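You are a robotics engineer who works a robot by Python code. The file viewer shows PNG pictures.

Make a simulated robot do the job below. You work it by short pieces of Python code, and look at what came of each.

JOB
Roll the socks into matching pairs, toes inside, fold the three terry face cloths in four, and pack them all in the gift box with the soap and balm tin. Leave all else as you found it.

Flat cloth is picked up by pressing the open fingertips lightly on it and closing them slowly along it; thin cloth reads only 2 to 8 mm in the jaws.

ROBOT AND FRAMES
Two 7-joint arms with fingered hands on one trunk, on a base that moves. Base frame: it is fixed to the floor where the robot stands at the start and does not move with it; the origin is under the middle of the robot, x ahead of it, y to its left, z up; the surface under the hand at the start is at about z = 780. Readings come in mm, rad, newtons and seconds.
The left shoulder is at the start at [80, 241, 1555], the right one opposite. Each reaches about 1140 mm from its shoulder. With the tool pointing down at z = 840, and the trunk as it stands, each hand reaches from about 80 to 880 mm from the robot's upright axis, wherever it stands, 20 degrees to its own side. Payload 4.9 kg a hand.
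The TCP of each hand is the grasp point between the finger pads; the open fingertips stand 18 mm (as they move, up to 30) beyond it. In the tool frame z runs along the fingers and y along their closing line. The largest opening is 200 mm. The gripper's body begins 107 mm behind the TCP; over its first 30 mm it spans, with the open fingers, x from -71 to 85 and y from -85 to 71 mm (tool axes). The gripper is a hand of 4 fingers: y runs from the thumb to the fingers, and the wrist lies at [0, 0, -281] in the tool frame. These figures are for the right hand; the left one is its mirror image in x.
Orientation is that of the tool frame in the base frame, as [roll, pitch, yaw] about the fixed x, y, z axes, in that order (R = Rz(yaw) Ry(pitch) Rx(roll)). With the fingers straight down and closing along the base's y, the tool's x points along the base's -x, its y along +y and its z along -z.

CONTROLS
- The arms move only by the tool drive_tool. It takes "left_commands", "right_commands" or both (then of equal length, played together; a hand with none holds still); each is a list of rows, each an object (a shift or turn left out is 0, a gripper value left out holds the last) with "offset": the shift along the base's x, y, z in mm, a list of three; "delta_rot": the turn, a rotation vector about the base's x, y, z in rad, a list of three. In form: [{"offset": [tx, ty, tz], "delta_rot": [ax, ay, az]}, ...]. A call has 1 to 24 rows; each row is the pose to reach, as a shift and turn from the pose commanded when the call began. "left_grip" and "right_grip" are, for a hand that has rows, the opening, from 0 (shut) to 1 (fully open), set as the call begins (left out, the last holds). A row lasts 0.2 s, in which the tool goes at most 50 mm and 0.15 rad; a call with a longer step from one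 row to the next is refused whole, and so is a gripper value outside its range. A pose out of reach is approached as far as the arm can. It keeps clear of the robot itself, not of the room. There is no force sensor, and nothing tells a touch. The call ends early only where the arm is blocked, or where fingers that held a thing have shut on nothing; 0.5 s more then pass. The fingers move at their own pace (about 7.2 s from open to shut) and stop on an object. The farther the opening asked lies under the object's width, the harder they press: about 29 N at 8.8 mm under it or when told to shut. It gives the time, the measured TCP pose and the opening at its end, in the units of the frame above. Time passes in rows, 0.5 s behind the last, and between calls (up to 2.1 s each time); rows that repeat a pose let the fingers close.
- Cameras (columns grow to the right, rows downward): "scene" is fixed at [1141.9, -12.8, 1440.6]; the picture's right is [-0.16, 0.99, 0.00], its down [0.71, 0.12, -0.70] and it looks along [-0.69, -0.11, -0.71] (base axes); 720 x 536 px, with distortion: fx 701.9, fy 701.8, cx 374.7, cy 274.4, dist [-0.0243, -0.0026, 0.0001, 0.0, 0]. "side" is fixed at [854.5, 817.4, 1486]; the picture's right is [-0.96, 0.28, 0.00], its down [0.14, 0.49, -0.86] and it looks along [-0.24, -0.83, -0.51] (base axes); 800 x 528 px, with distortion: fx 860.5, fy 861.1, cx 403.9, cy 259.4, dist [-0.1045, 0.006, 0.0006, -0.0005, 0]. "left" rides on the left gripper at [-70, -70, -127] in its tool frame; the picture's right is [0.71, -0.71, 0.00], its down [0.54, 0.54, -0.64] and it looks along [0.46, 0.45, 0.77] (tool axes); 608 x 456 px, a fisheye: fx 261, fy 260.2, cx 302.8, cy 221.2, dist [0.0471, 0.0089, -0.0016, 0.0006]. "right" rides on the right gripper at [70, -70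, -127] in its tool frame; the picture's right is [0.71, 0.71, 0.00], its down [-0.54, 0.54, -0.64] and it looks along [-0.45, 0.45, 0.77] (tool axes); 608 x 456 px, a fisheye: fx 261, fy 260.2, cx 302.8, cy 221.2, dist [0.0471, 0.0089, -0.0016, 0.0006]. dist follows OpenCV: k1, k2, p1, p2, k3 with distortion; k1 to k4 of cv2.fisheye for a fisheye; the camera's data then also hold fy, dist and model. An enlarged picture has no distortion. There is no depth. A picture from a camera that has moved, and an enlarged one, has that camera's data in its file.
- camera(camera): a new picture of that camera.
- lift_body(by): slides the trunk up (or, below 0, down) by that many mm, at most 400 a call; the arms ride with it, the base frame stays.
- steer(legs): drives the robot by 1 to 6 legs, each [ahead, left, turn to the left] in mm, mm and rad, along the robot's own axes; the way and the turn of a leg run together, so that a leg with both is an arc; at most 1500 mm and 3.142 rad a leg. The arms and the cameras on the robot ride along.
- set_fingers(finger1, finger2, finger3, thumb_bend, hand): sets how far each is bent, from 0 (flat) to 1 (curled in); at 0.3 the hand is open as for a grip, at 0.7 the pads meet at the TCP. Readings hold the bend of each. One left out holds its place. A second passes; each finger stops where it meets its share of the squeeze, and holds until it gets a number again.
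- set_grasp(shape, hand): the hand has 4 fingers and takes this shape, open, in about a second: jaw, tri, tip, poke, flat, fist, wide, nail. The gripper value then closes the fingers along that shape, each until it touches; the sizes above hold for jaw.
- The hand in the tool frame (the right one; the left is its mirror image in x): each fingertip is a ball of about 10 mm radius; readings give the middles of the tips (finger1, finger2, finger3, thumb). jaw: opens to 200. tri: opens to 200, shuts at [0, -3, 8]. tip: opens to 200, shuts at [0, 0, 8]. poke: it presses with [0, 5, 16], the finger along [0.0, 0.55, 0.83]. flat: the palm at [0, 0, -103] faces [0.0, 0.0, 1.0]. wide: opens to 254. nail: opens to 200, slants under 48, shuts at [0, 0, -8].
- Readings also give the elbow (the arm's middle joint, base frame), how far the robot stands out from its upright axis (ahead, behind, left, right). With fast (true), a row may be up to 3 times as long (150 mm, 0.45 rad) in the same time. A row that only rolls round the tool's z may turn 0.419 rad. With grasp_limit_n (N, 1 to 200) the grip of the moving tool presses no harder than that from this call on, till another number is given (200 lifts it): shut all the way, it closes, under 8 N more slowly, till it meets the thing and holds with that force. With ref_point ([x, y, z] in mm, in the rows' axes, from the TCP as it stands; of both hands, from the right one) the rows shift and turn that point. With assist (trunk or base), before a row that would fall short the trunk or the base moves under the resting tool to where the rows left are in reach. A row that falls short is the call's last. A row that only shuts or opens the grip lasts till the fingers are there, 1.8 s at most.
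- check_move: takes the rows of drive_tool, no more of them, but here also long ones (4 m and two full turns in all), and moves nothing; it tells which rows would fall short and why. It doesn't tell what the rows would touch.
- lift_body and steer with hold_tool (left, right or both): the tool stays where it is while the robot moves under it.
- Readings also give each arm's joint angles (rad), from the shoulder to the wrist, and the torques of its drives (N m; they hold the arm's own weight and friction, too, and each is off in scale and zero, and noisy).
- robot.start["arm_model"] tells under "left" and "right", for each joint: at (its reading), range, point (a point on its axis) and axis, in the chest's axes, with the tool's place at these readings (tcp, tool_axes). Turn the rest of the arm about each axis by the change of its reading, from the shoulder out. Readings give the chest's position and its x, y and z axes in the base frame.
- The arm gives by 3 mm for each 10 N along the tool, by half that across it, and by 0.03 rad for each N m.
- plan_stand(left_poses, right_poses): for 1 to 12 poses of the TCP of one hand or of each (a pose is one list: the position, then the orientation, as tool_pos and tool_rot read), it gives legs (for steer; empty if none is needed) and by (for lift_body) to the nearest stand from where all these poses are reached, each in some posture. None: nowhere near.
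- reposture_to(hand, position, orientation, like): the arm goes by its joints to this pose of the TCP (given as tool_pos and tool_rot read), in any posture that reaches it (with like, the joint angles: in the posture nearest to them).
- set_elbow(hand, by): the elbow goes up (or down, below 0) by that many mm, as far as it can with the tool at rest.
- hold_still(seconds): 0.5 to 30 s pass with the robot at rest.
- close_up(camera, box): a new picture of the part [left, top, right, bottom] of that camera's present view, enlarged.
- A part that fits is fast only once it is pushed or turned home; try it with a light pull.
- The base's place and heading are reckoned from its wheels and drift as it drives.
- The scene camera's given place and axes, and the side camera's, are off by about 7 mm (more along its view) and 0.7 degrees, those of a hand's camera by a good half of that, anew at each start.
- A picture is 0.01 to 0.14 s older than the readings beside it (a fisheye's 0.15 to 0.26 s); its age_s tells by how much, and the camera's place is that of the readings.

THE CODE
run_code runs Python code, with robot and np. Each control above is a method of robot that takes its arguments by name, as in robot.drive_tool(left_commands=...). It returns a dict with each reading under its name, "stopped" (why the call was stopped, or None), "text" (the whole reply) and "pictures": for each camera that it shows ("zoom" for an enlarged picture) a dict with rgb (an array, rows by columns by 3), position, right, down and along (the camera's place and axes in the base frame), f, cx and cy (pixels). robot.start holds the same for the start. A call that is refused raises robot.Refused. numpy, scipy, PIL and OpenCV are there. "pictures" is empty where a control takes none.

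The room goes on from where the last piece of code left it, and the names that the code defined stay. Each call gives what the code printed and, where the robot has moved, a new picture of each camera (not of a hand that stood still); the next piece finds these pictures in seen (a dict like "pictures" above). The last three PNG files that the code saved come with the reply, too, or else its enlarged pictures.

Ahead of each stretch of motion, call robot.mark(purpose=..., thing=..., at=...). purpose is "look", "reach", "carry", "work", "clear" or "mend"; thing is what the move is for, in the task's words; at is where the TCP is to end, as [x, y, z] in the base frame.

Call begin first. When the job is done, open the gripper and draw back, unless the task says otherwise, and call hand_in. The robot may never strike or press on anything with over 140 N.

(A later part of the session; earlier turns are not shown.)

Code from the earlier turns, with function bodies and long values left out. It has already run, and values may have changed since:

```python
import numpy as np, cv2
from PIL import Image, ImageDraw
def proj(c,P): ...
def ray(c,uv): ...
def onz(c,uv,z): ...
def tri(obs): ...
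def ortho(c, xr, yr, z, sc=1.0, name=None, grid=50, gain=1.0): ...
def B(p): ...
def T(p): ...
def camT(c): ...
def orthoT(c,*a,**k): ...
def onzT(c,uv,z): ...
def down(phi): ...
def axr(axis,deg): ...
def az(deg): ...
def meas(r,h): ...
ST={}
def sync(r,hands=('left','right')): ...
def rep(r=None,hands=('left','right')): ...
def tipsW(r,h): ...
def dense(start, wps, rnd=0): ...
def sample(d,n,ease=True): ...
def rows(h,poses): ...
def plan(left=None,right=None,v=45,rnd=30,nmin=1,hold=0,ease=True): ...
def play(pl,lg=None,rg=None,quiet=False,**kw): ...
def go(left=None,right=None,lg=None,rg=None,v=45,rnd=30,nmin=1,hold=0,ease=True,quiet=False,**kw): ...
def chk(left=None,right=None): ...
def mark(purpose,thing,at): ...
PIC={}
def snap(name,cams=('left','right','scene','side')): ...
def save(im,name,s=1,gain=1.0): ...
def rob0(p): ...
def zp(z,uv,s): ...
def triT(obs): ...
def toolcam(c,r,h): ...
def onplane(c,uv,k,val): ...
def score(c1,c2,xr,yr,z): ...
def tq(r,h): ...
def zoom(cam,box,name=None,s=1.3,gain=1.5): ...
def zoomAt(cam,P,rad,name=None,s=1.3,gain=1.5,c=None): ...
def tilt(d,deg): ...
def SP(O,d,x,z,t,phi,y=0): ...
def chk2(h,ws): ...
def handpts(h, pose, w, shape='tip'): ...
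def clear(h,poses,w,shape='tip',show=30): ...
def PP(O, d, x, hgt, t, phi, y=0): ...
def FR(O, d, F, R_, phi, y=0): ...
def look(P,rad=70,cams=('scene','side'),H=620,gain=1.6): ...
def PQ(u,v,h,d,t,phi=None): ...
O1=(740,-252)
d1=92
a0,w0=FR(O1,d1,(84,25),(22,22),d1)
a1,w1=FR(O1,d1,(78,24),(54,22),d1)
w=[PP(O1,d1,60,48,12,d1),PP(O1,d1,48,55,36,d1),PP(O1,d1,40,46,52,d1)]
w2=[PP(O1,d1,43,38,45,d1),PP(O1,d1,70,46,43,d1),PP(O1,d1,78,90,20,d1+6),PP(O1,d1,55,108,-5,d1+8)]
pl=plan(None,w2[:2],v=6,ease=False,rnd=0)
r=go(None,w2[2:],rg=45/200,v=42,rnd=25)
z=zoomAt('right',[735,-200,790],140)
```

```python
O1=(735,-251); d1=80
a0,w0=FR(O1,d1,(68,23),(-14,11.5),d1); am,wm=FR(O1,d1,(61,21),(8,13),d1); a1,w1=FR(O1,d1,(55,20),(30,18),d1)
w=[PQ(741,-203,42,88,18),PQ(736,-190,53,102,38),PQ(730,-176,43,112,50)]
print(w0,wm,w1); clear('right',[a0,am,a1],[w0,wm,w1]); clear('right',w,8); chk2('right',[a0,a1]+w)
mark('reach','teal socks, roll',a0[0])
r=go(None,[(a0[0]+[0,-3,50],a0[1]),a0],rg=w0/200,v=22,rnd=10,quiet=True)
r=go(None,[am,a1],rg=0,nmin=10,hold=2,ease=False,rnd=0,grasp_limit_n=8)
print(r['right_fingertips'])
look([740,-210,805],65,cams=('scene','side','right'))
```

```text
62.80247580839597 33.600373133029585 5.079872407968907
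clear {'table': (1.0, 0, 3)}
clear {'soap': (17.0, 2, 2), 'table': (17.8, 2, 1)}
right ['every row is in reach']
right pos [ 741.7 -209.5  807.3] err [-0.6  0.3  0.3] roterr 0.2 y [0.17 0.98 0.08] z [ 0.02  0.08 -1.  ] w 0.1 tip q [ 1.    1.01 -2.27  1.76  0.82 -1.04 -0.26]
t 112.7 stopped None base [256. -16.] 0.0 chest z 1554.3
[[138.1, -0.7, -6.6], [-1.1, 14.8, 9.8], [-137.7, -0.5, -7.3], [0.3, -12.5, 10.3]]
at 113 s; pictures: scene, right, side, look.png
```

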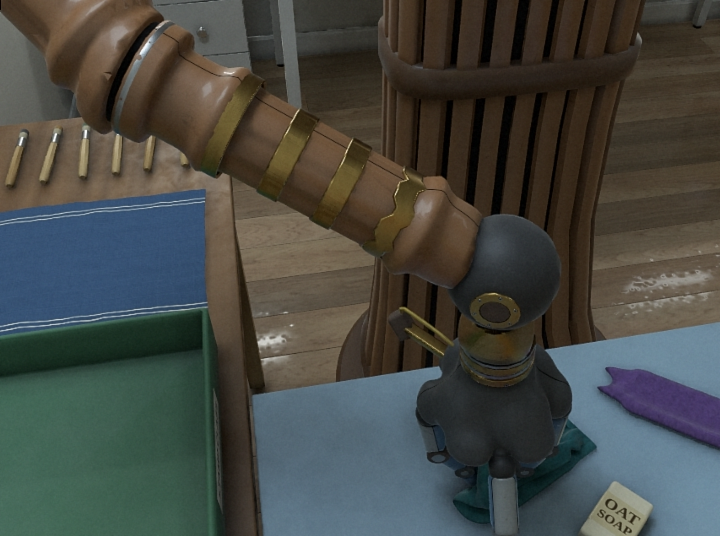

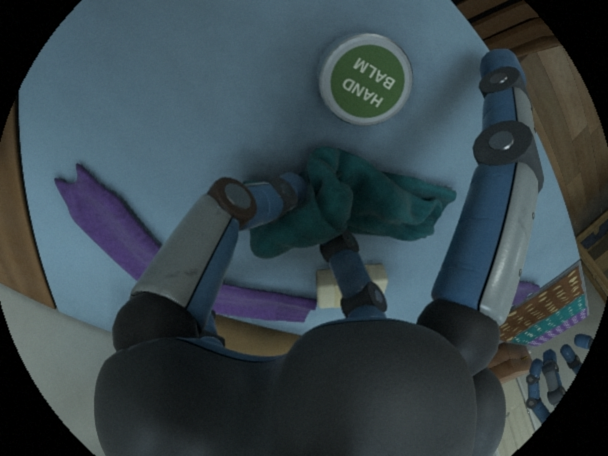

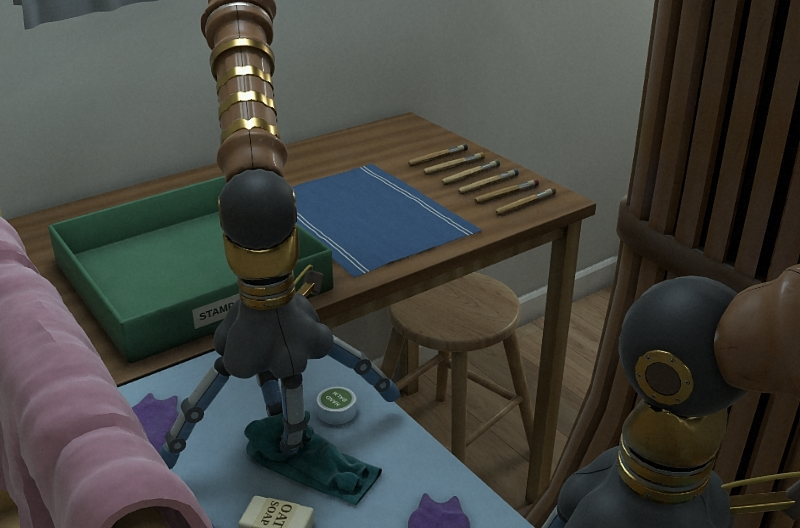

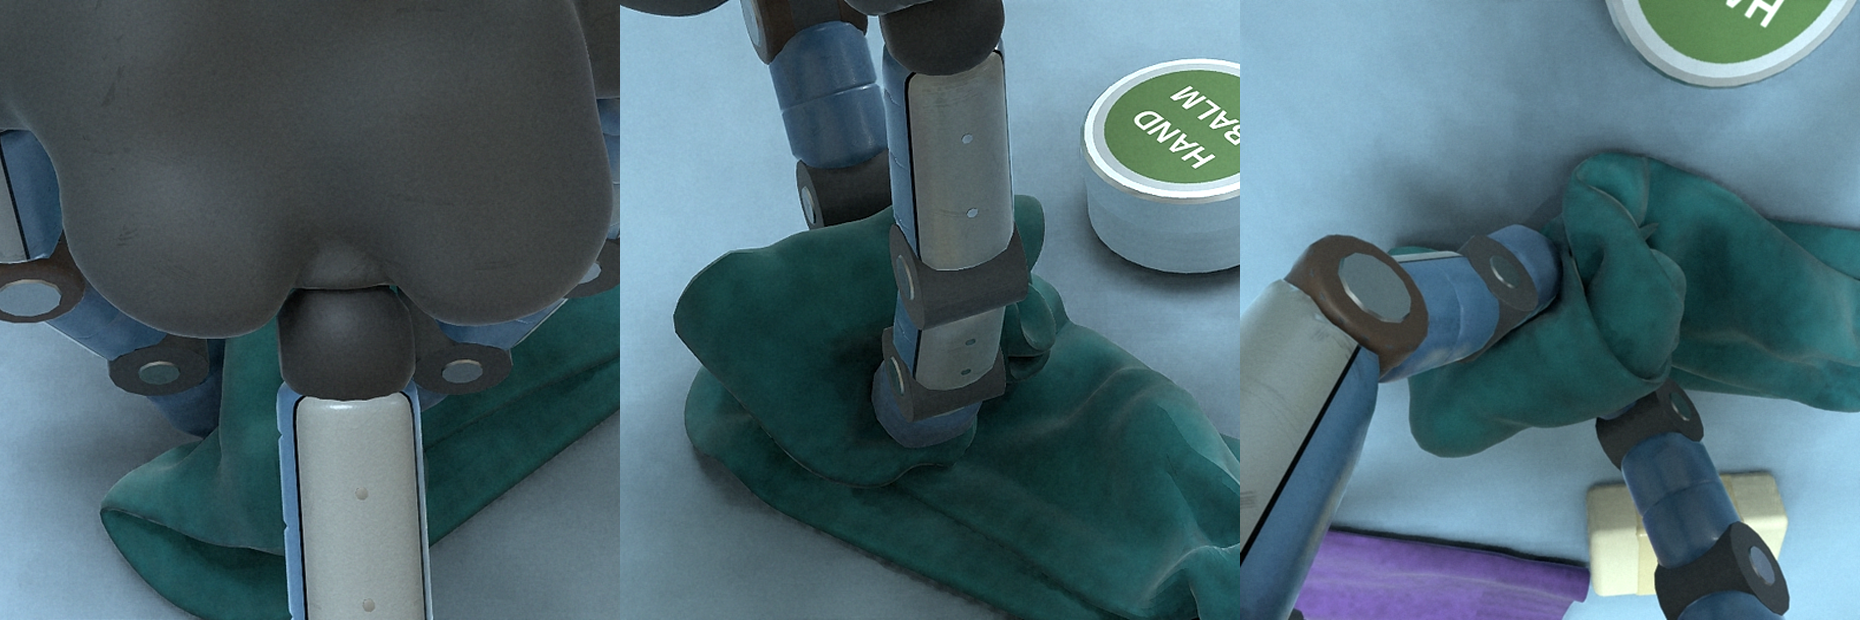

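```python
mark('work','teal socks, roll',w[-1][0])
r=go(None,w,v=36,rnd=15)
look([733,-185,810],65,cams=('scene','left','right'))
```

```text
right pos [ 726.8 -169.8  828.4] err [-0.9  0.6  0.3] roterr 0.4 y [-0.24  0.6  -0.76] z [ 0.29 -0.71 -0.65] w 0.0 tip q [ 0.19  0.95 -2.3   1.5   0.72 -1.81 -0.13]
t 115.8 stopped None base [256. -16.] 0.0 chest z 1554.6
at 116 s; pictures: scene, right, side, look.png
```

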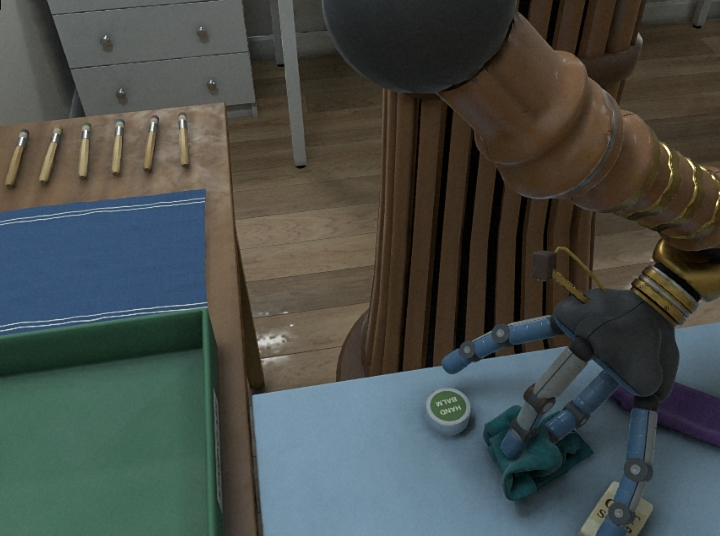

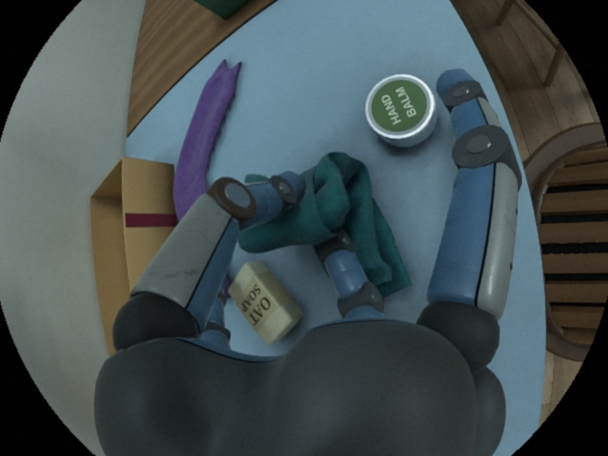

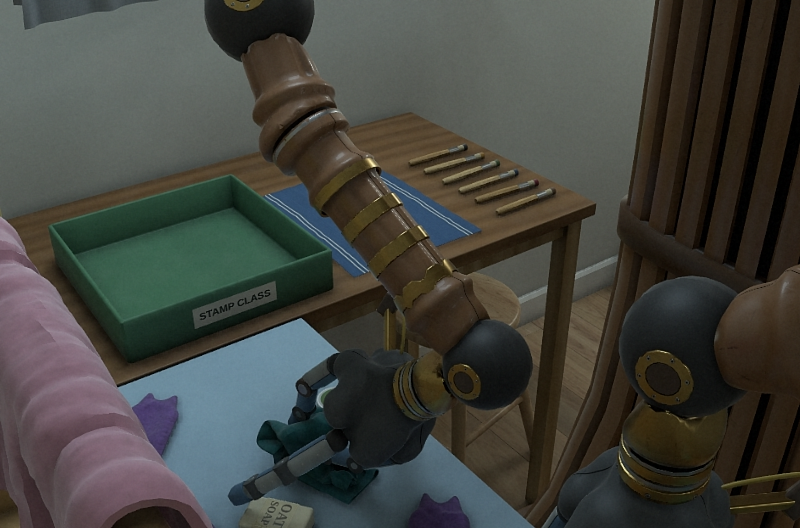

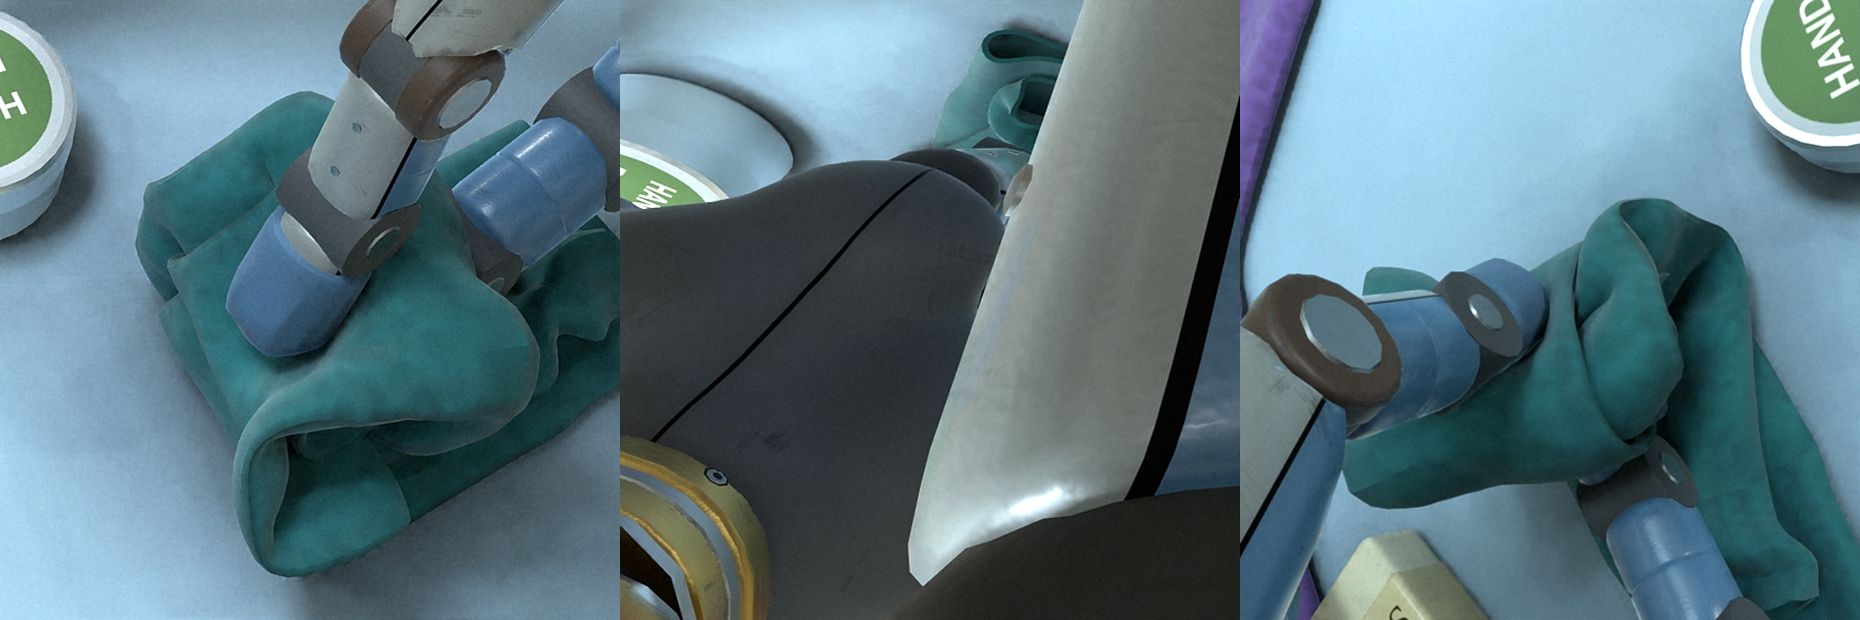

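```python
O1=(730,-176); d1=112
r=go(None,[PP(O1,d1,2,37,47,d1)],nmin=2,quiet=True)
w2=[PP(O1,d1,2,44,47,d1),PP(O1,d1,28,54,45,d1),PP(O1,d1,42,95,20,d1),PP(O1,d1,22,112,-10,d1)]
mark('clear','teal socks, roll',w2[-1][0])
pl=plan(None,w2[:2],v=6,ease=False,rnd=0); clear('right',pl['right'],26)
r=play(pl,rg=28/200,quiet=True)
r=go(None,w2[2:],rg=55/200,v=42,rnd=25)
look([725,-160,800],65,cams=('scene','side','right'))
z=zoomAt('right',[725,-160,790],140)
orthoT(z,(630,830),(-280,-10),800,3.5,'a.png',25,1.7)
```

```text
clear {'soap': (17.6, 0, 2), 'table': (13.9, 0, 1)}
right pos [ 721.4 -157.5  900.2] err [-0.9 -0.6  0.3] roterr 0.2 y [-0.37  0.91  0.18] z [-0.07  0.16 -0.98] w 56.1 tip q [ 0.89  1.19 -2.24  1.95  1.04 -1.02 -0.68]
t 121.9 stopped None base [256. -16.] 0.0 chest z 1555.0
at 122 s; pictures: scene, right, side, look.png, a.png
```

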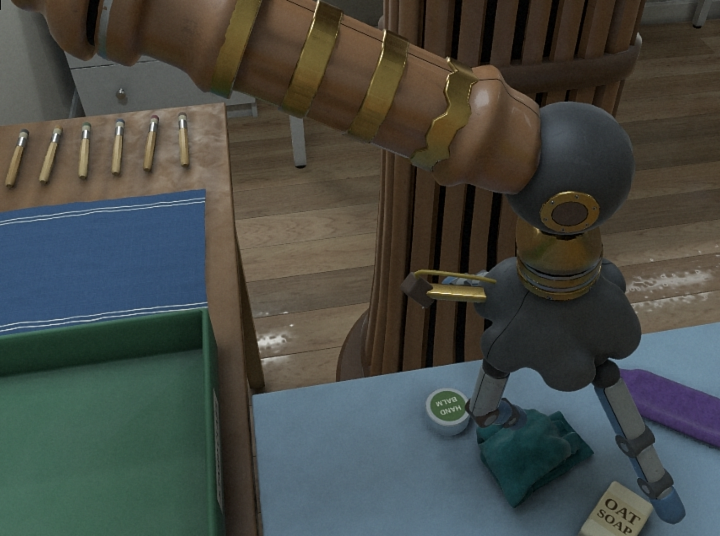

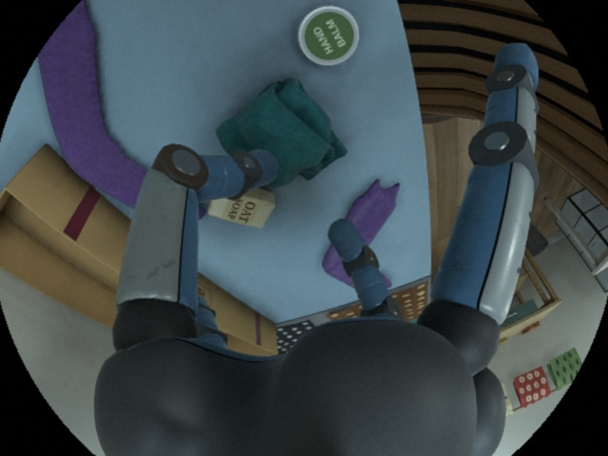

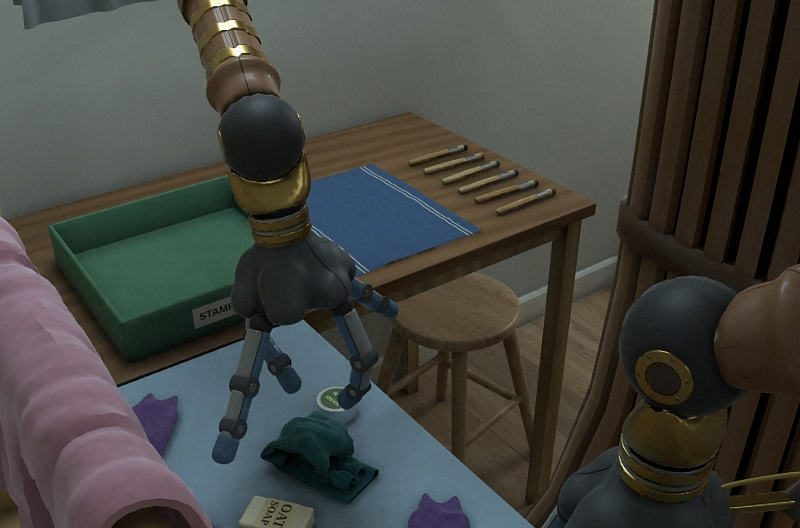

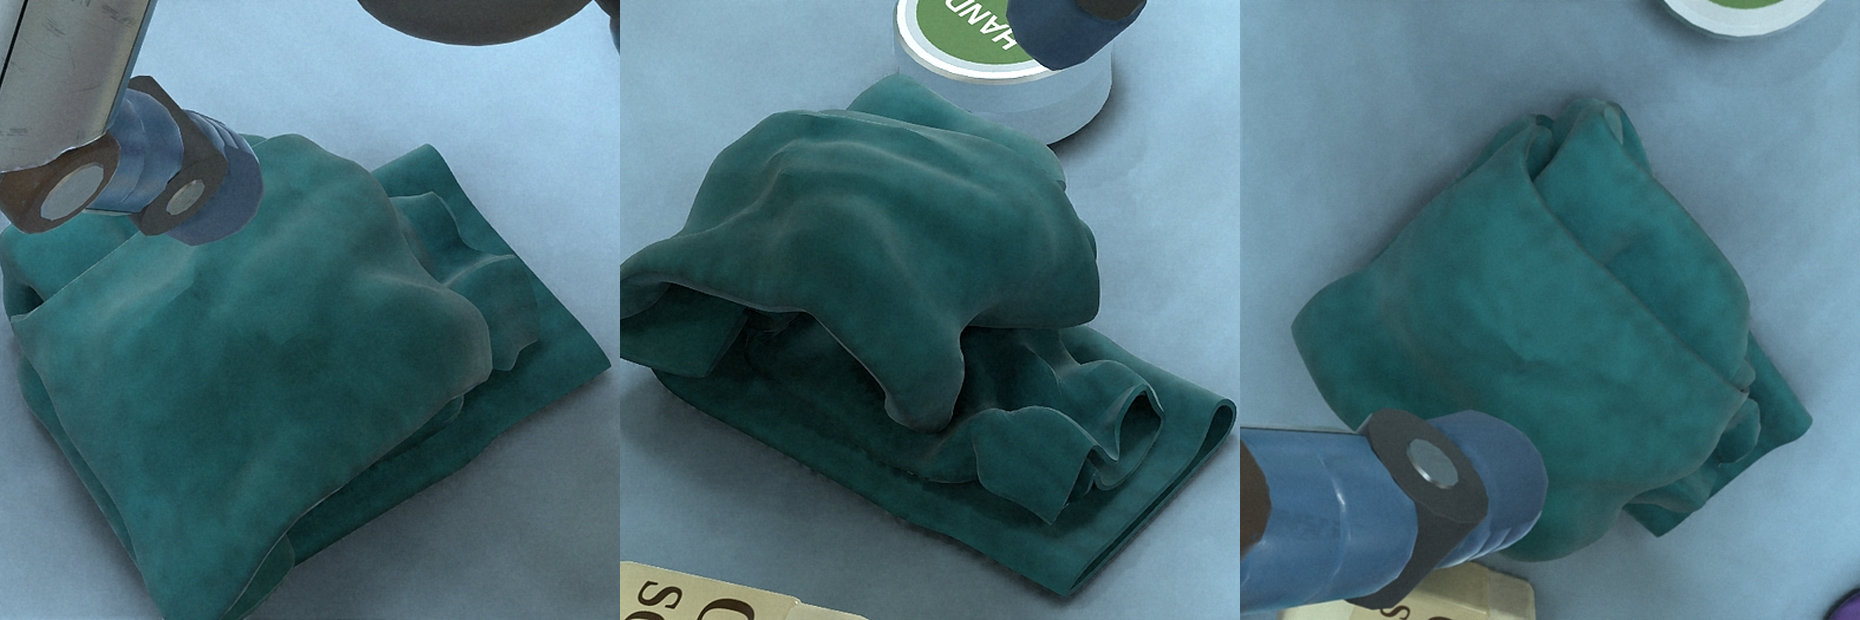

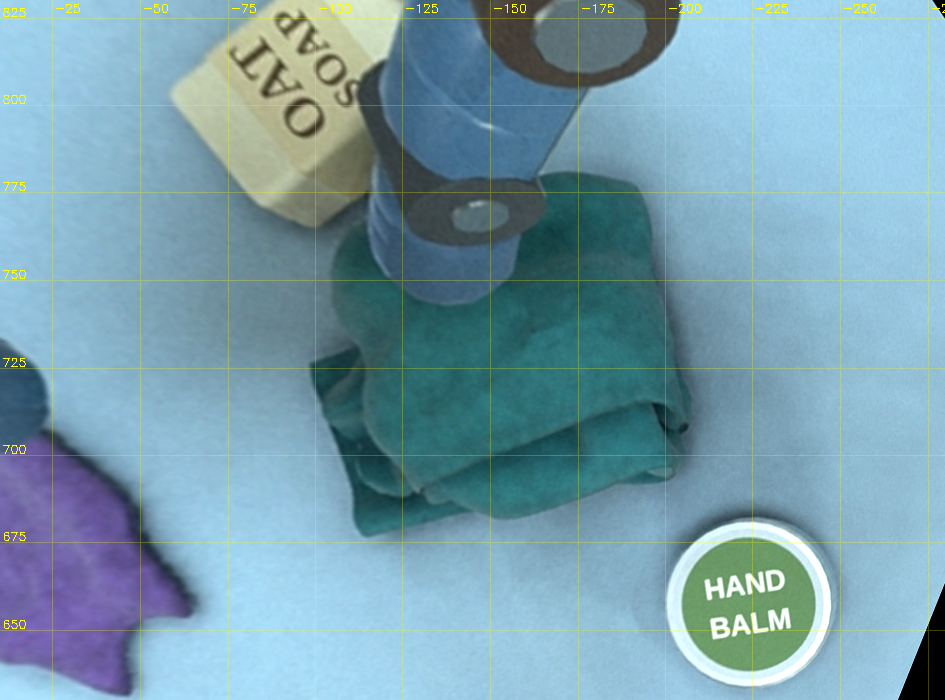

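```python
s=snap('s6'); s['r']=ST['r']
a=orthoT(PIC['s4']['left'],(600,1000),(-430,0),785,2.0,None,25,1.4)
b=orthoT(s['right'],(600,1000),(-430,0),785,2.0,None,25,1.6)
Image.fromarray(np.concatenate([a,b],1)).save('a.png')
a=orthoT(PIC['s4']['left'],(580,850),(-100,300),785,2.2,None,25,1.4)
b=orthoT(s['right'],(580,850),(-100,300),785,2.2,None,25,1.6)
Image.fromarray(np.concatenate([a,b],1)).save('b.png')
orthoT(PIC['s2']['right'],(580,1000),(-430,300),785,2.0,'c.png',25,1.4)
```

```text
at 122 s; pictures: a.png, b.png, c.png
```

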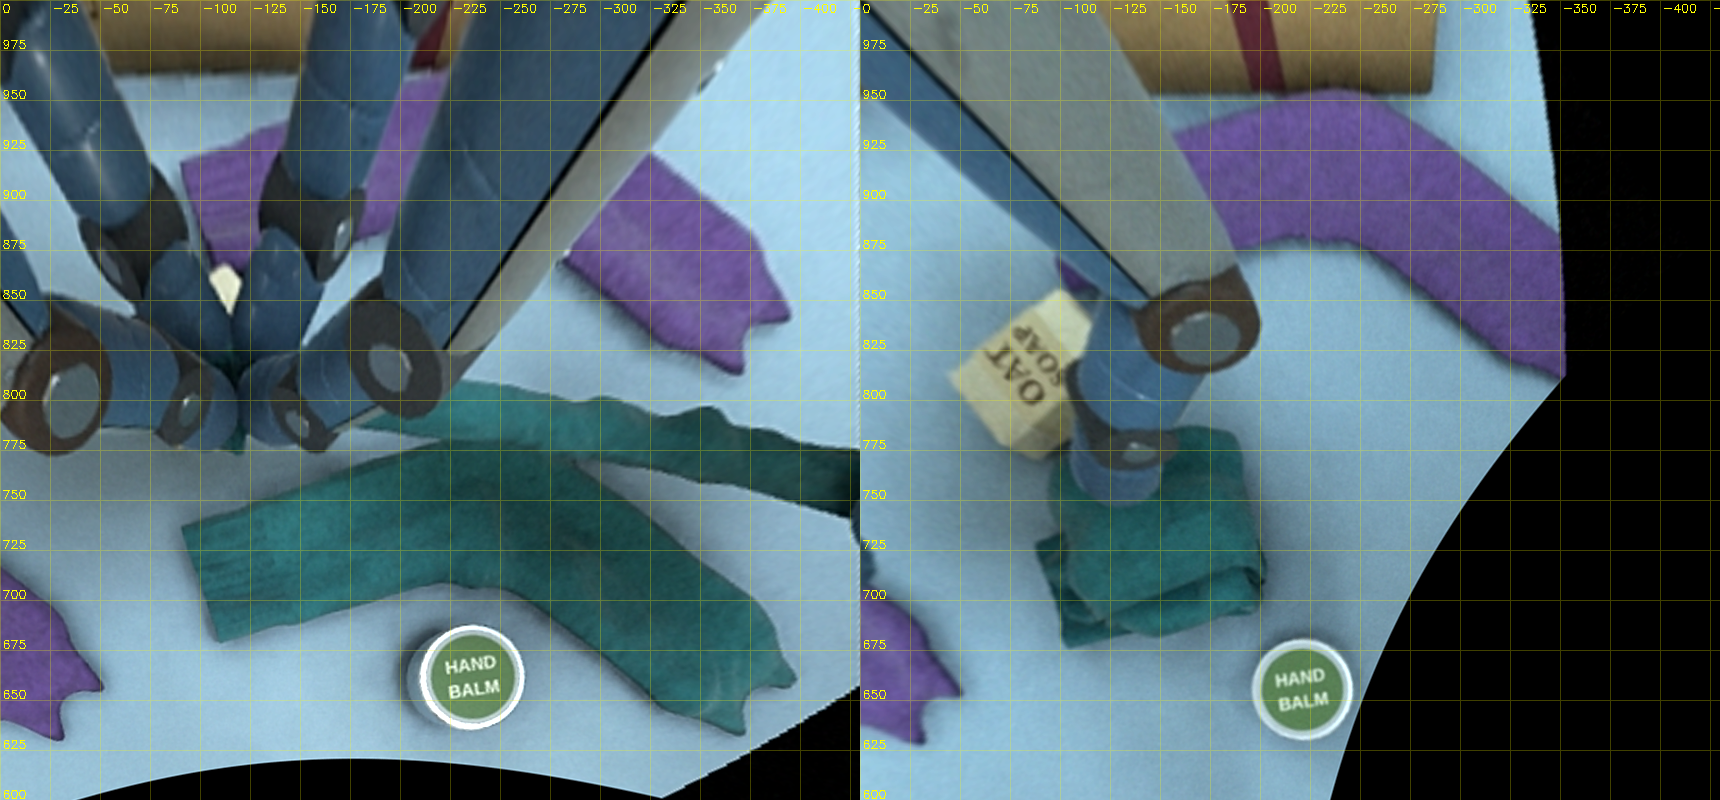

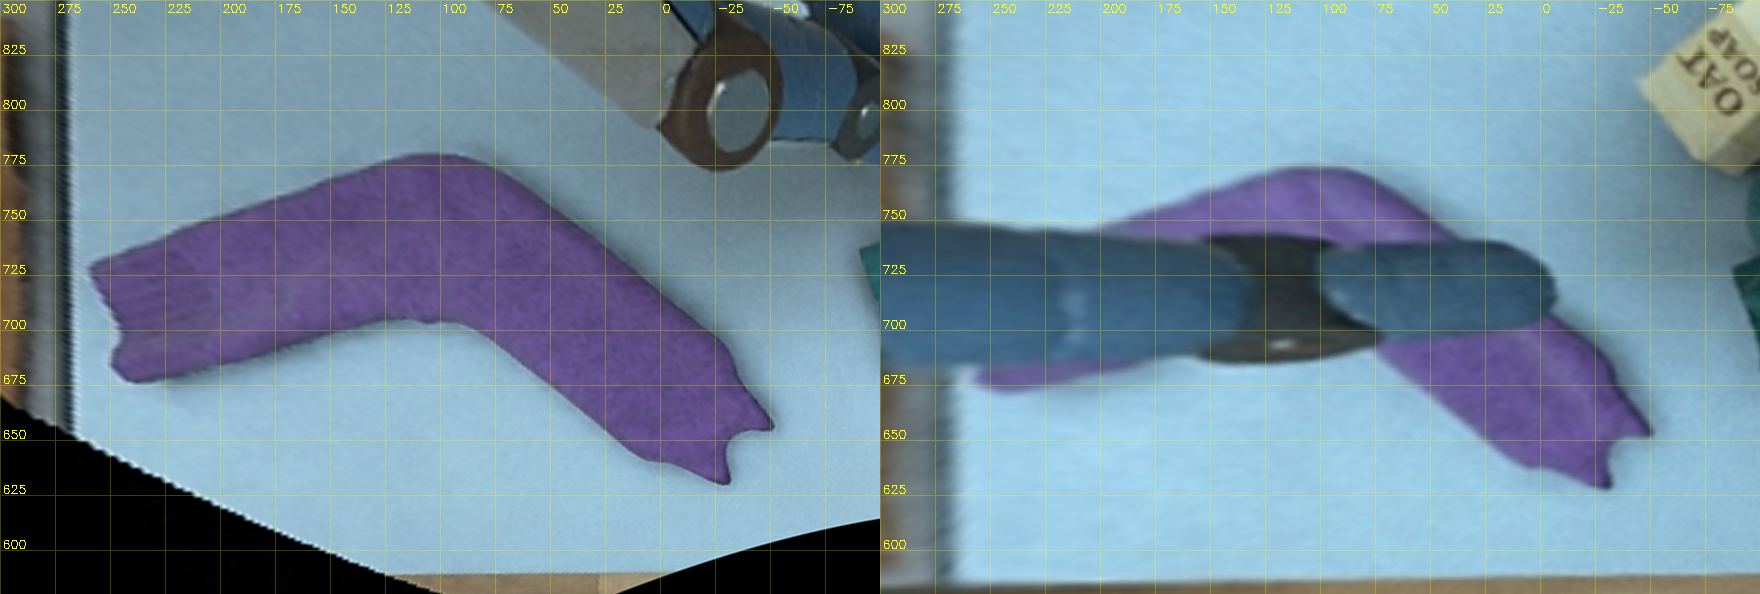

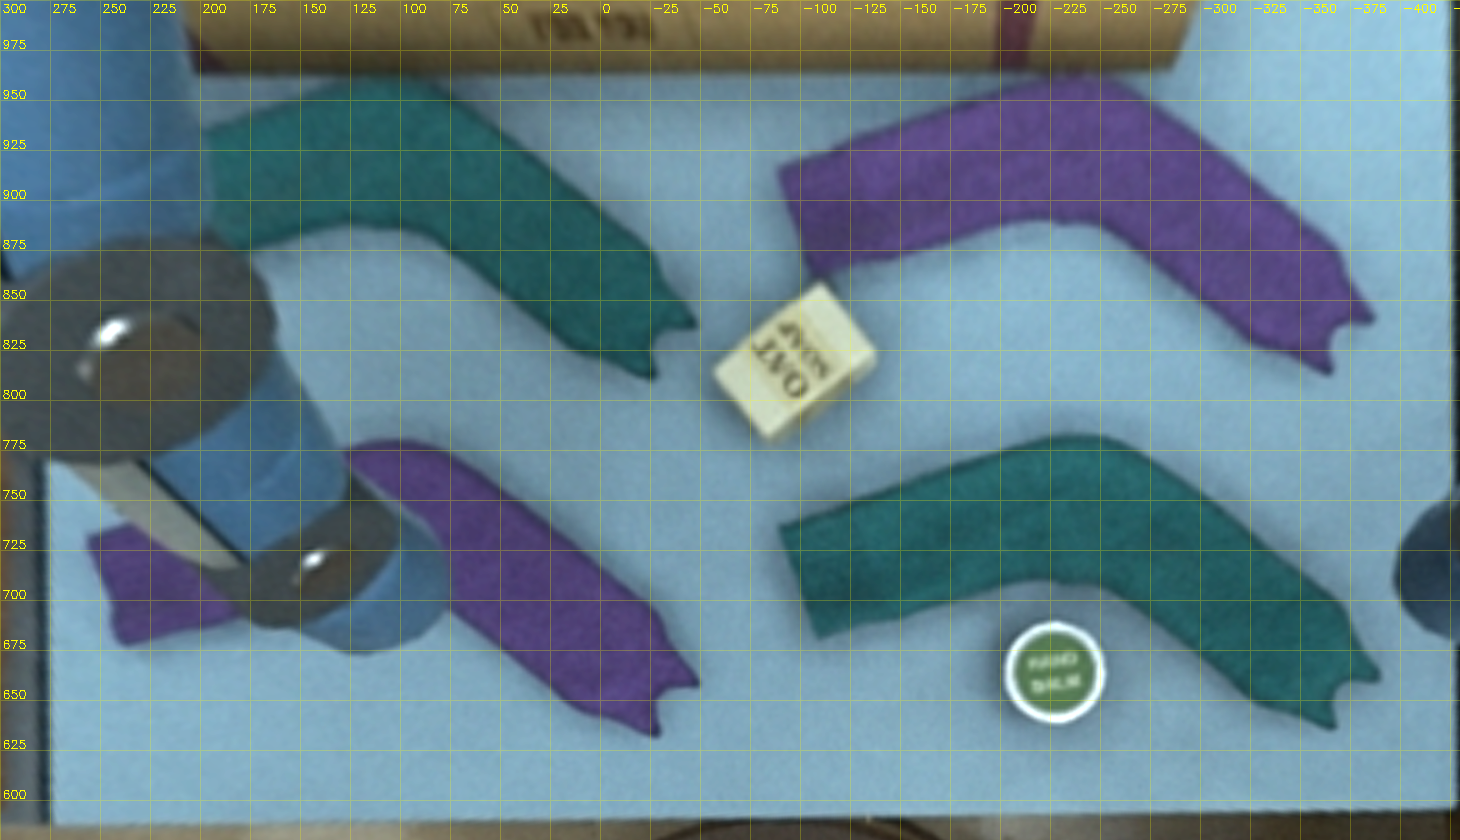

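```python
mark('reach','purple sock',[850,-348,802])
r=robot.set_grasp(shape='jaw',hand='right'); ST['r']=r
Lw=[([800,40,930],down(-55)),([893,-125,880],down(-40))]; Rw=[([800,-290,930],down(55)),([850,-348,880],down(11))]
pl=plan(Lw,Rw,nmin=22,rnd=70)
clear('right',pl['right'],np.linspace(200,80,22),'jaw'); clear('left',pl['left'],50,'jaw')
clear('left',[(np.array([893,-125,800.]),down(-40))],36,'jaw');clear('right',[(np.array([850,-348,800.]),down(11))],36,'jaw')
r=play(pl,lg=36/200,rg=36/200)
s=snap('s7',('left','right'))
a=orthoT(s['left'],(780,1000),(-430,-30),785,2.2,None,25,1.4)
b=orthoT(s['right'],(780,1000),(-430,-30),785,2.2,None,25,1.6)
Image.fromarray(np.concatenate([a,b],1)).save('a.png')
```

```text
clear {}
clear {}
clear {'boxF': (7.5, 0, 1), 'soap': (-10.2, 0, 3), 'table': (1.5, 0, 0)}
clear {'table': (1.5, 0, 0)}
left pos [ 892.8 -125.5  880.2] err [-0.2 -0.5  0.2] roterr 0.2 y [ 0.77 -0.64  0.  ] z [ 0. -0. -1.] w 35.4 jaw q [ 0.11  1.01 -1.71  1.19  1.07 -1.25  0.5 ]
right pos [ 848.9 -348.5  880. ] err [-1.1 -0.5  0. ] roterr 0.1 y [ 0.98  0.19 -0.  ] z [-0.  0. -1.] w 35.4 jaw q [ 1.13  1.01 -1.96  1.64  0.95 -1.28  0.52]
t 128.5 stopped None base [256. -16.] 0.0 chest z 1555.2
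at 128 s; pictures: scene, right, left, side, a.png
```

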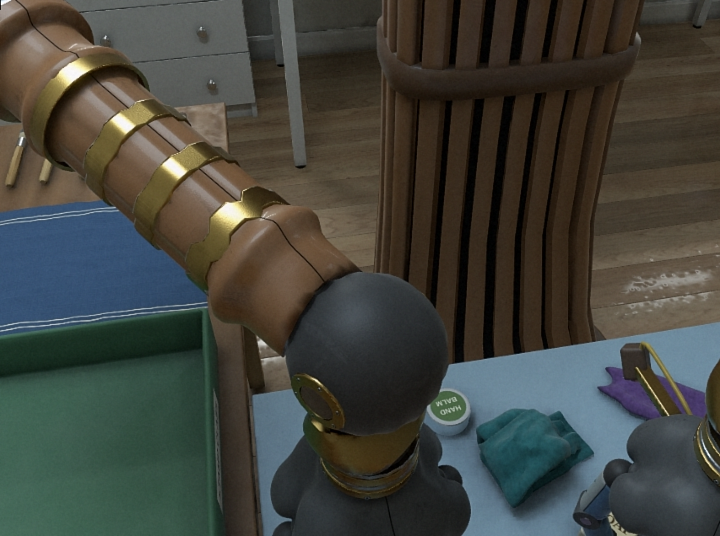

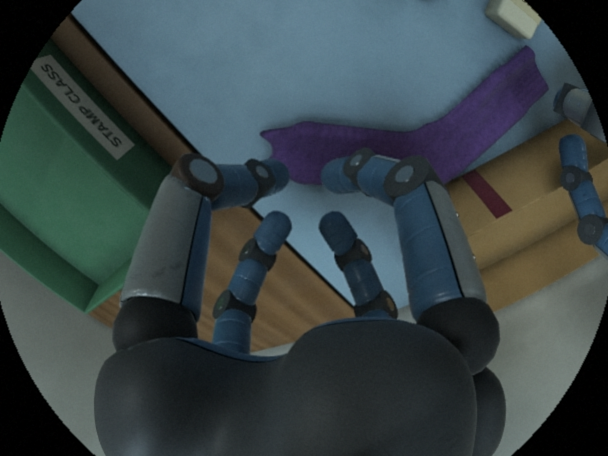

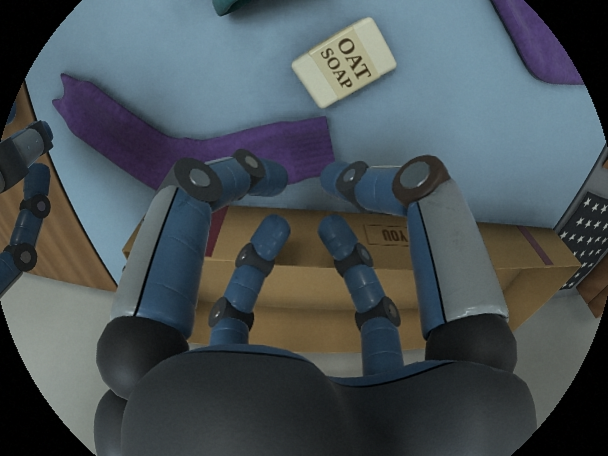

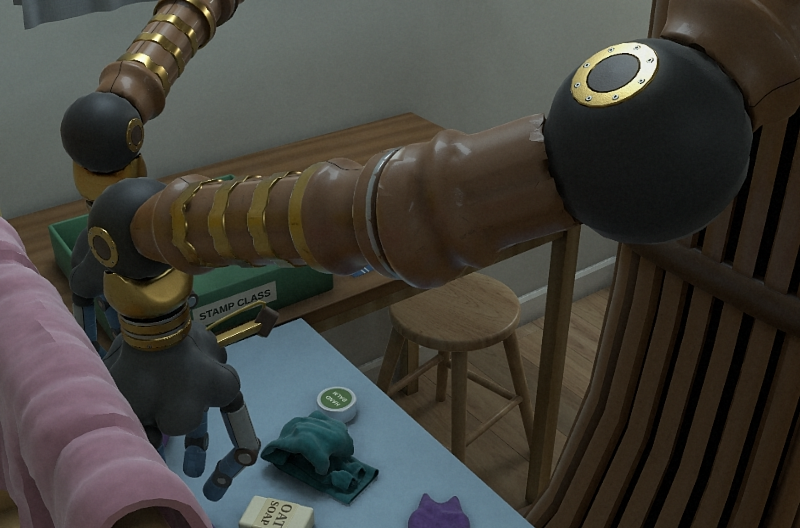

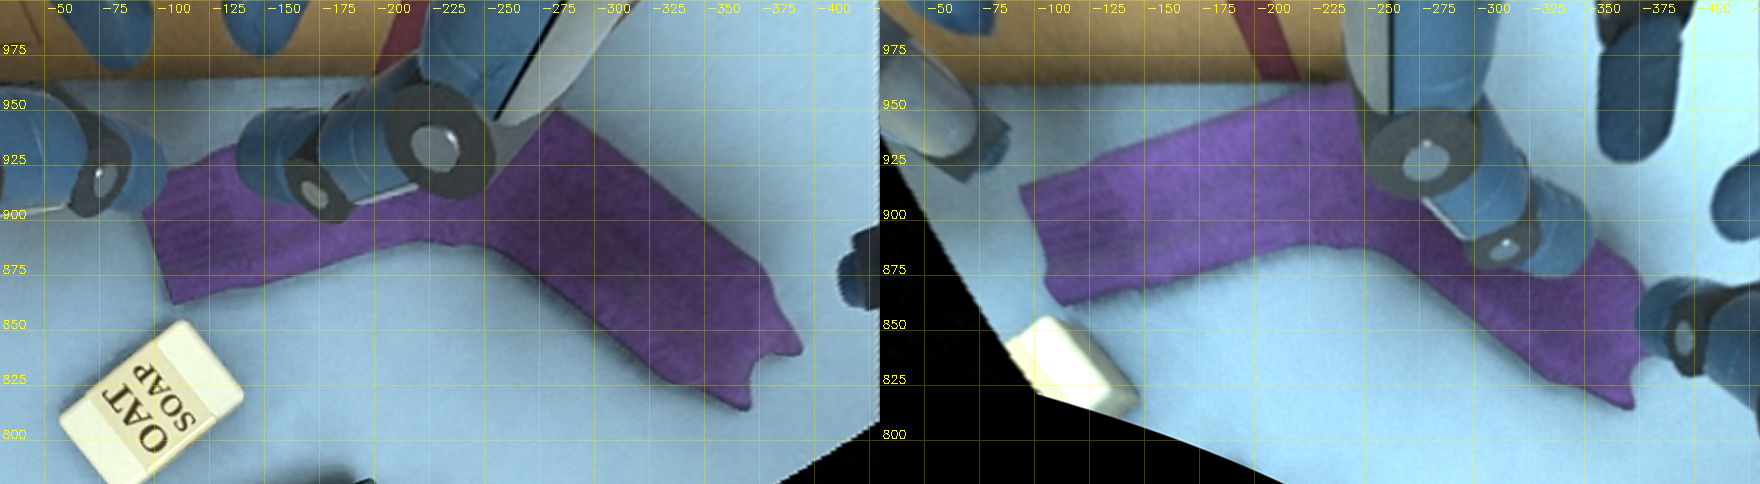

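```python
r=go([([895,-125,802],None)],[([850,-348,802],None)],v=22,quiet=True)
r=go([([896,-129,801],None)],[([853,-343,801],None)],lg=0,rg=0,nmin=6,hold=2,ease=False,rnd=0,grasp_limit_n=10)
print(r['left_fingertips'],r['right_fingertips'])
mark('carry','purple sock',[700,-2,885])
r=go([([890,-128,880],None),([860,-40,915],None),([790,170,905],None),([782,213,880],None)],[([847,-340,880],None),([817,-252,915],None),([747,-42,905],None),([739,1,880],None)],v=38,rnd=50)
s=snap('s8',('left','right'))
look([760,105,830],140,cams=('left','right'),H=800)
```

```text
left pos [ 895.8 -129.2  802.8] err [-0.2 -0.2  1.8] roterr 0.2 y [ 0.77 -0.64  0.  ] z [ 0. -0. -1.] w 0.0 jaw q [-0.01  0.93 -1.69  0.92  1.08 -1.11  0.39]
right pos [ 852.  -343.3  802.5] err [-1.  -0.3  1.5] roterr 0.1 y [ 0.98  0.19 -0.  ] z [-0.  0. -1.] w 0.0 jaw q [ 1.07  0.92 -1.98  1.45  0.91 -1.17  0.47]
t 131.9 stopped None base [256. -16.] 0.0 chest z 1555.4
[[-10.2, 1.0, 10.5], [-0.6, 11.1, 9.2], [11.2, 1.6, 9.0], [-0.2, -9.3, 8.5]] [[13.2, 1.9, 10.4], [0.1, 10.8, 8.7], [-12.9, 3.5, 8.7], [-0.3, -9.6, 9.7]]
left pos [781.6 213.1 880.3] err [-0.4  0.1  0.3] roterr 0.2 y [ 0.77 -0.64  0.  ] z [ 0.  0. -1.] w 0.0 jaw q [ 0.99  1.12 -2.16  1.83  0.93 -1.19  0.42]
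right pos [738.7   1.2 879.9] err [-0.3  0.2 -0.1] roterr 0.1 y [ 0.98  0.19 -0.  ] z [-0. -0. -1.] w 0.0 jaw q [ 0.59  0.74 -1.85  1.75  0.7  -1.51  1.12]
t 135.7 stopped None base [257. -16.] 0.0 chest z 1554.8
at 136 s; pictures: scene, right, left, side, look.png
```

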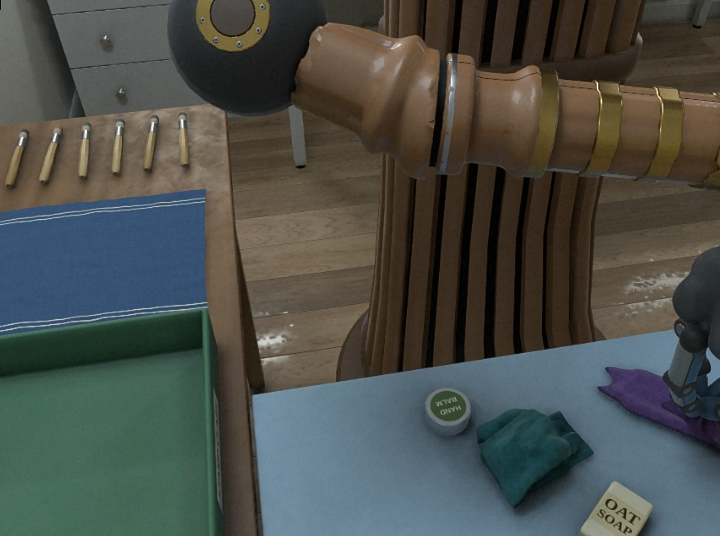

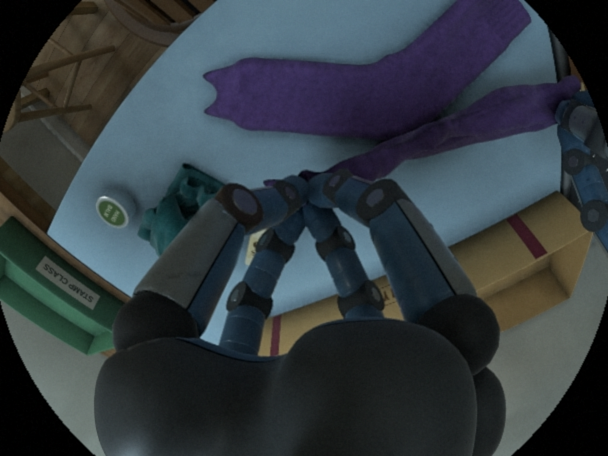

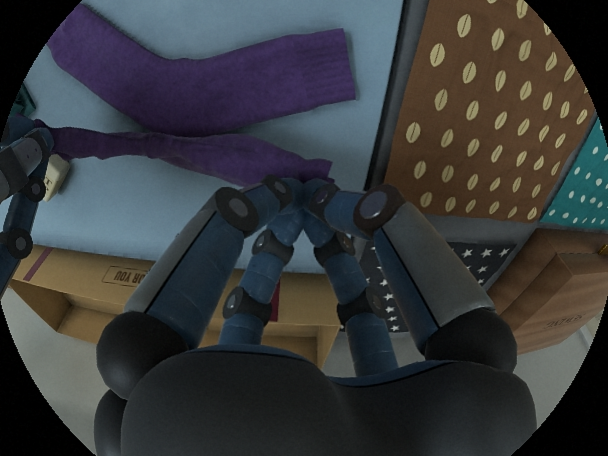

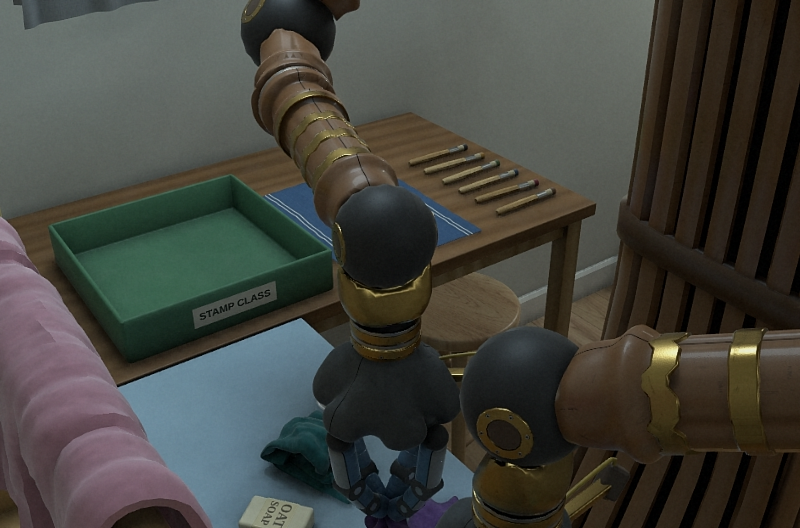

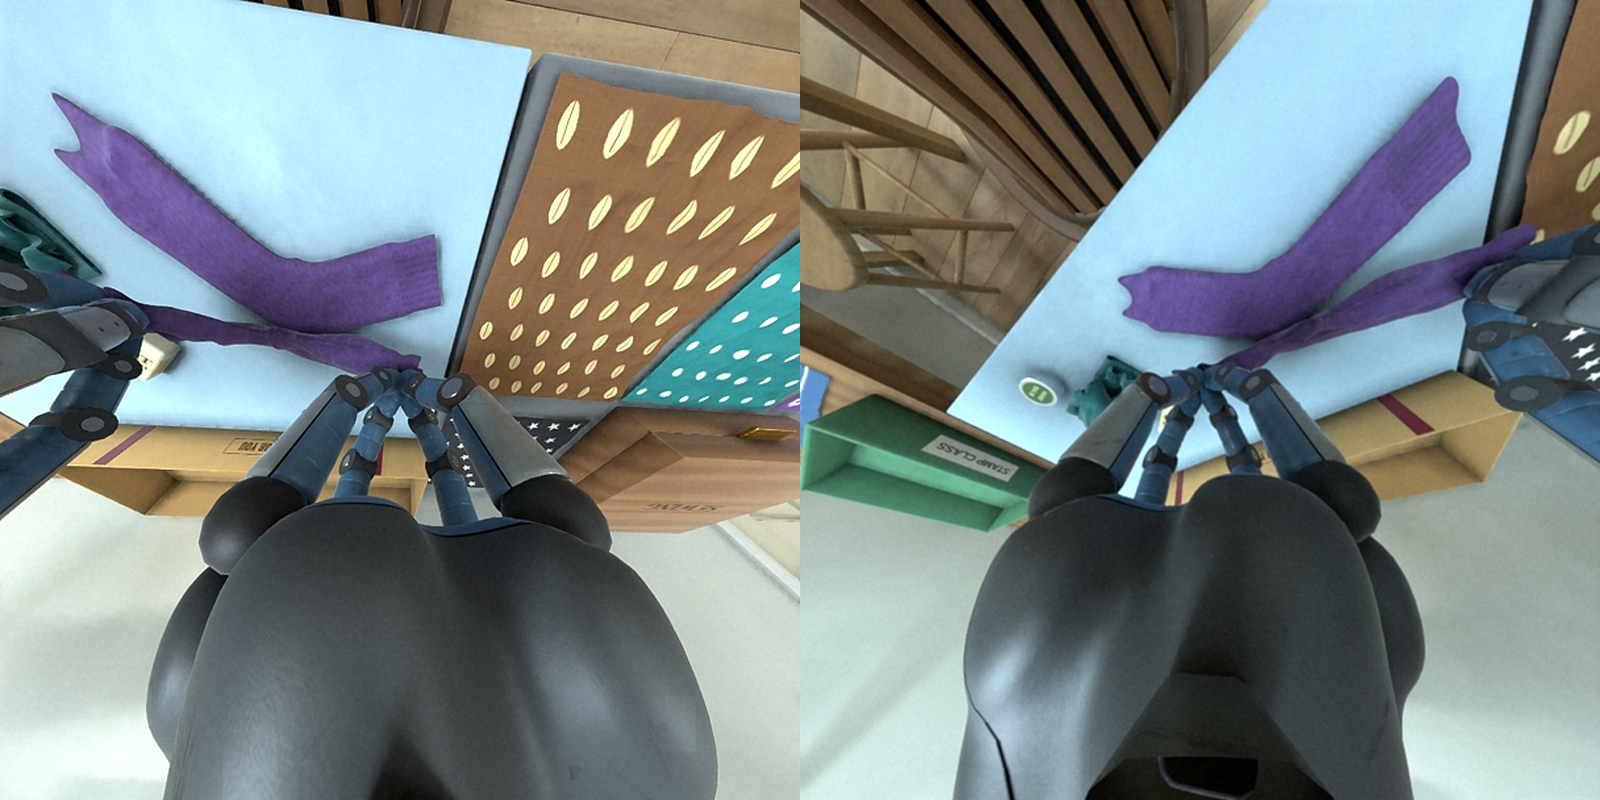

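```python
mark('carry','purple sock',[671,0,815])
r=go([([794,212,870],None),([768,212,848],None),([714,214,815],None)],[([751,2,870],None),([725,2,848],None),([671,0,815],None)],v=18,rnd=15,quiet=True)
mark('clear','purple sock',[668,-5,880])
r=go([([714,217,813],None)],[([669,-4,813],None)],lg=44/200,rg=44/200,nmin=2,hold=5,quiet=True)
r=go([([714,220,885],None)],[([668,-8,885],None)],v=25)
s=snap('s9',('left','right'))
a=orthoT(s['left'],(580,850),(-100,300),790,2.2,None,25,1.4)
b=orthoT(s['right'],(580,850),(-100,300),790,2.2,None,25,1.6)
Image.fromarray(np.concatenate([a,b],1)).save('a.png')
look([665,-10,795],55,cams=('scene','right','left'))
```

```text
left pos [713.4 220.7 885.3] err [-0.6  0.7  0.3] roterr 0.3 y [ 0.77 -0.64  0.  ] z [ 0. -0. -1.] w 43.5 jaw q [ 1.09  1.13 -2.27  1.99  0.83 -1.2   0.51]
right pos [667.3  -7.7 885.5] err [-0.7  0.3  0.5] roterr 0.1 y [ 0.98  0.19 -0.  ] z [-0. -0. -1.] w 44.7 jaw q [ 0.71  0.72 -2.01  1.91  0.64 -1.56  1.22]
t 140.3 stopped None base [256. -16.] 0.0 chest z 1555.2
at 140 s; pictures: scene, right, left, side, a.png, look.png
```

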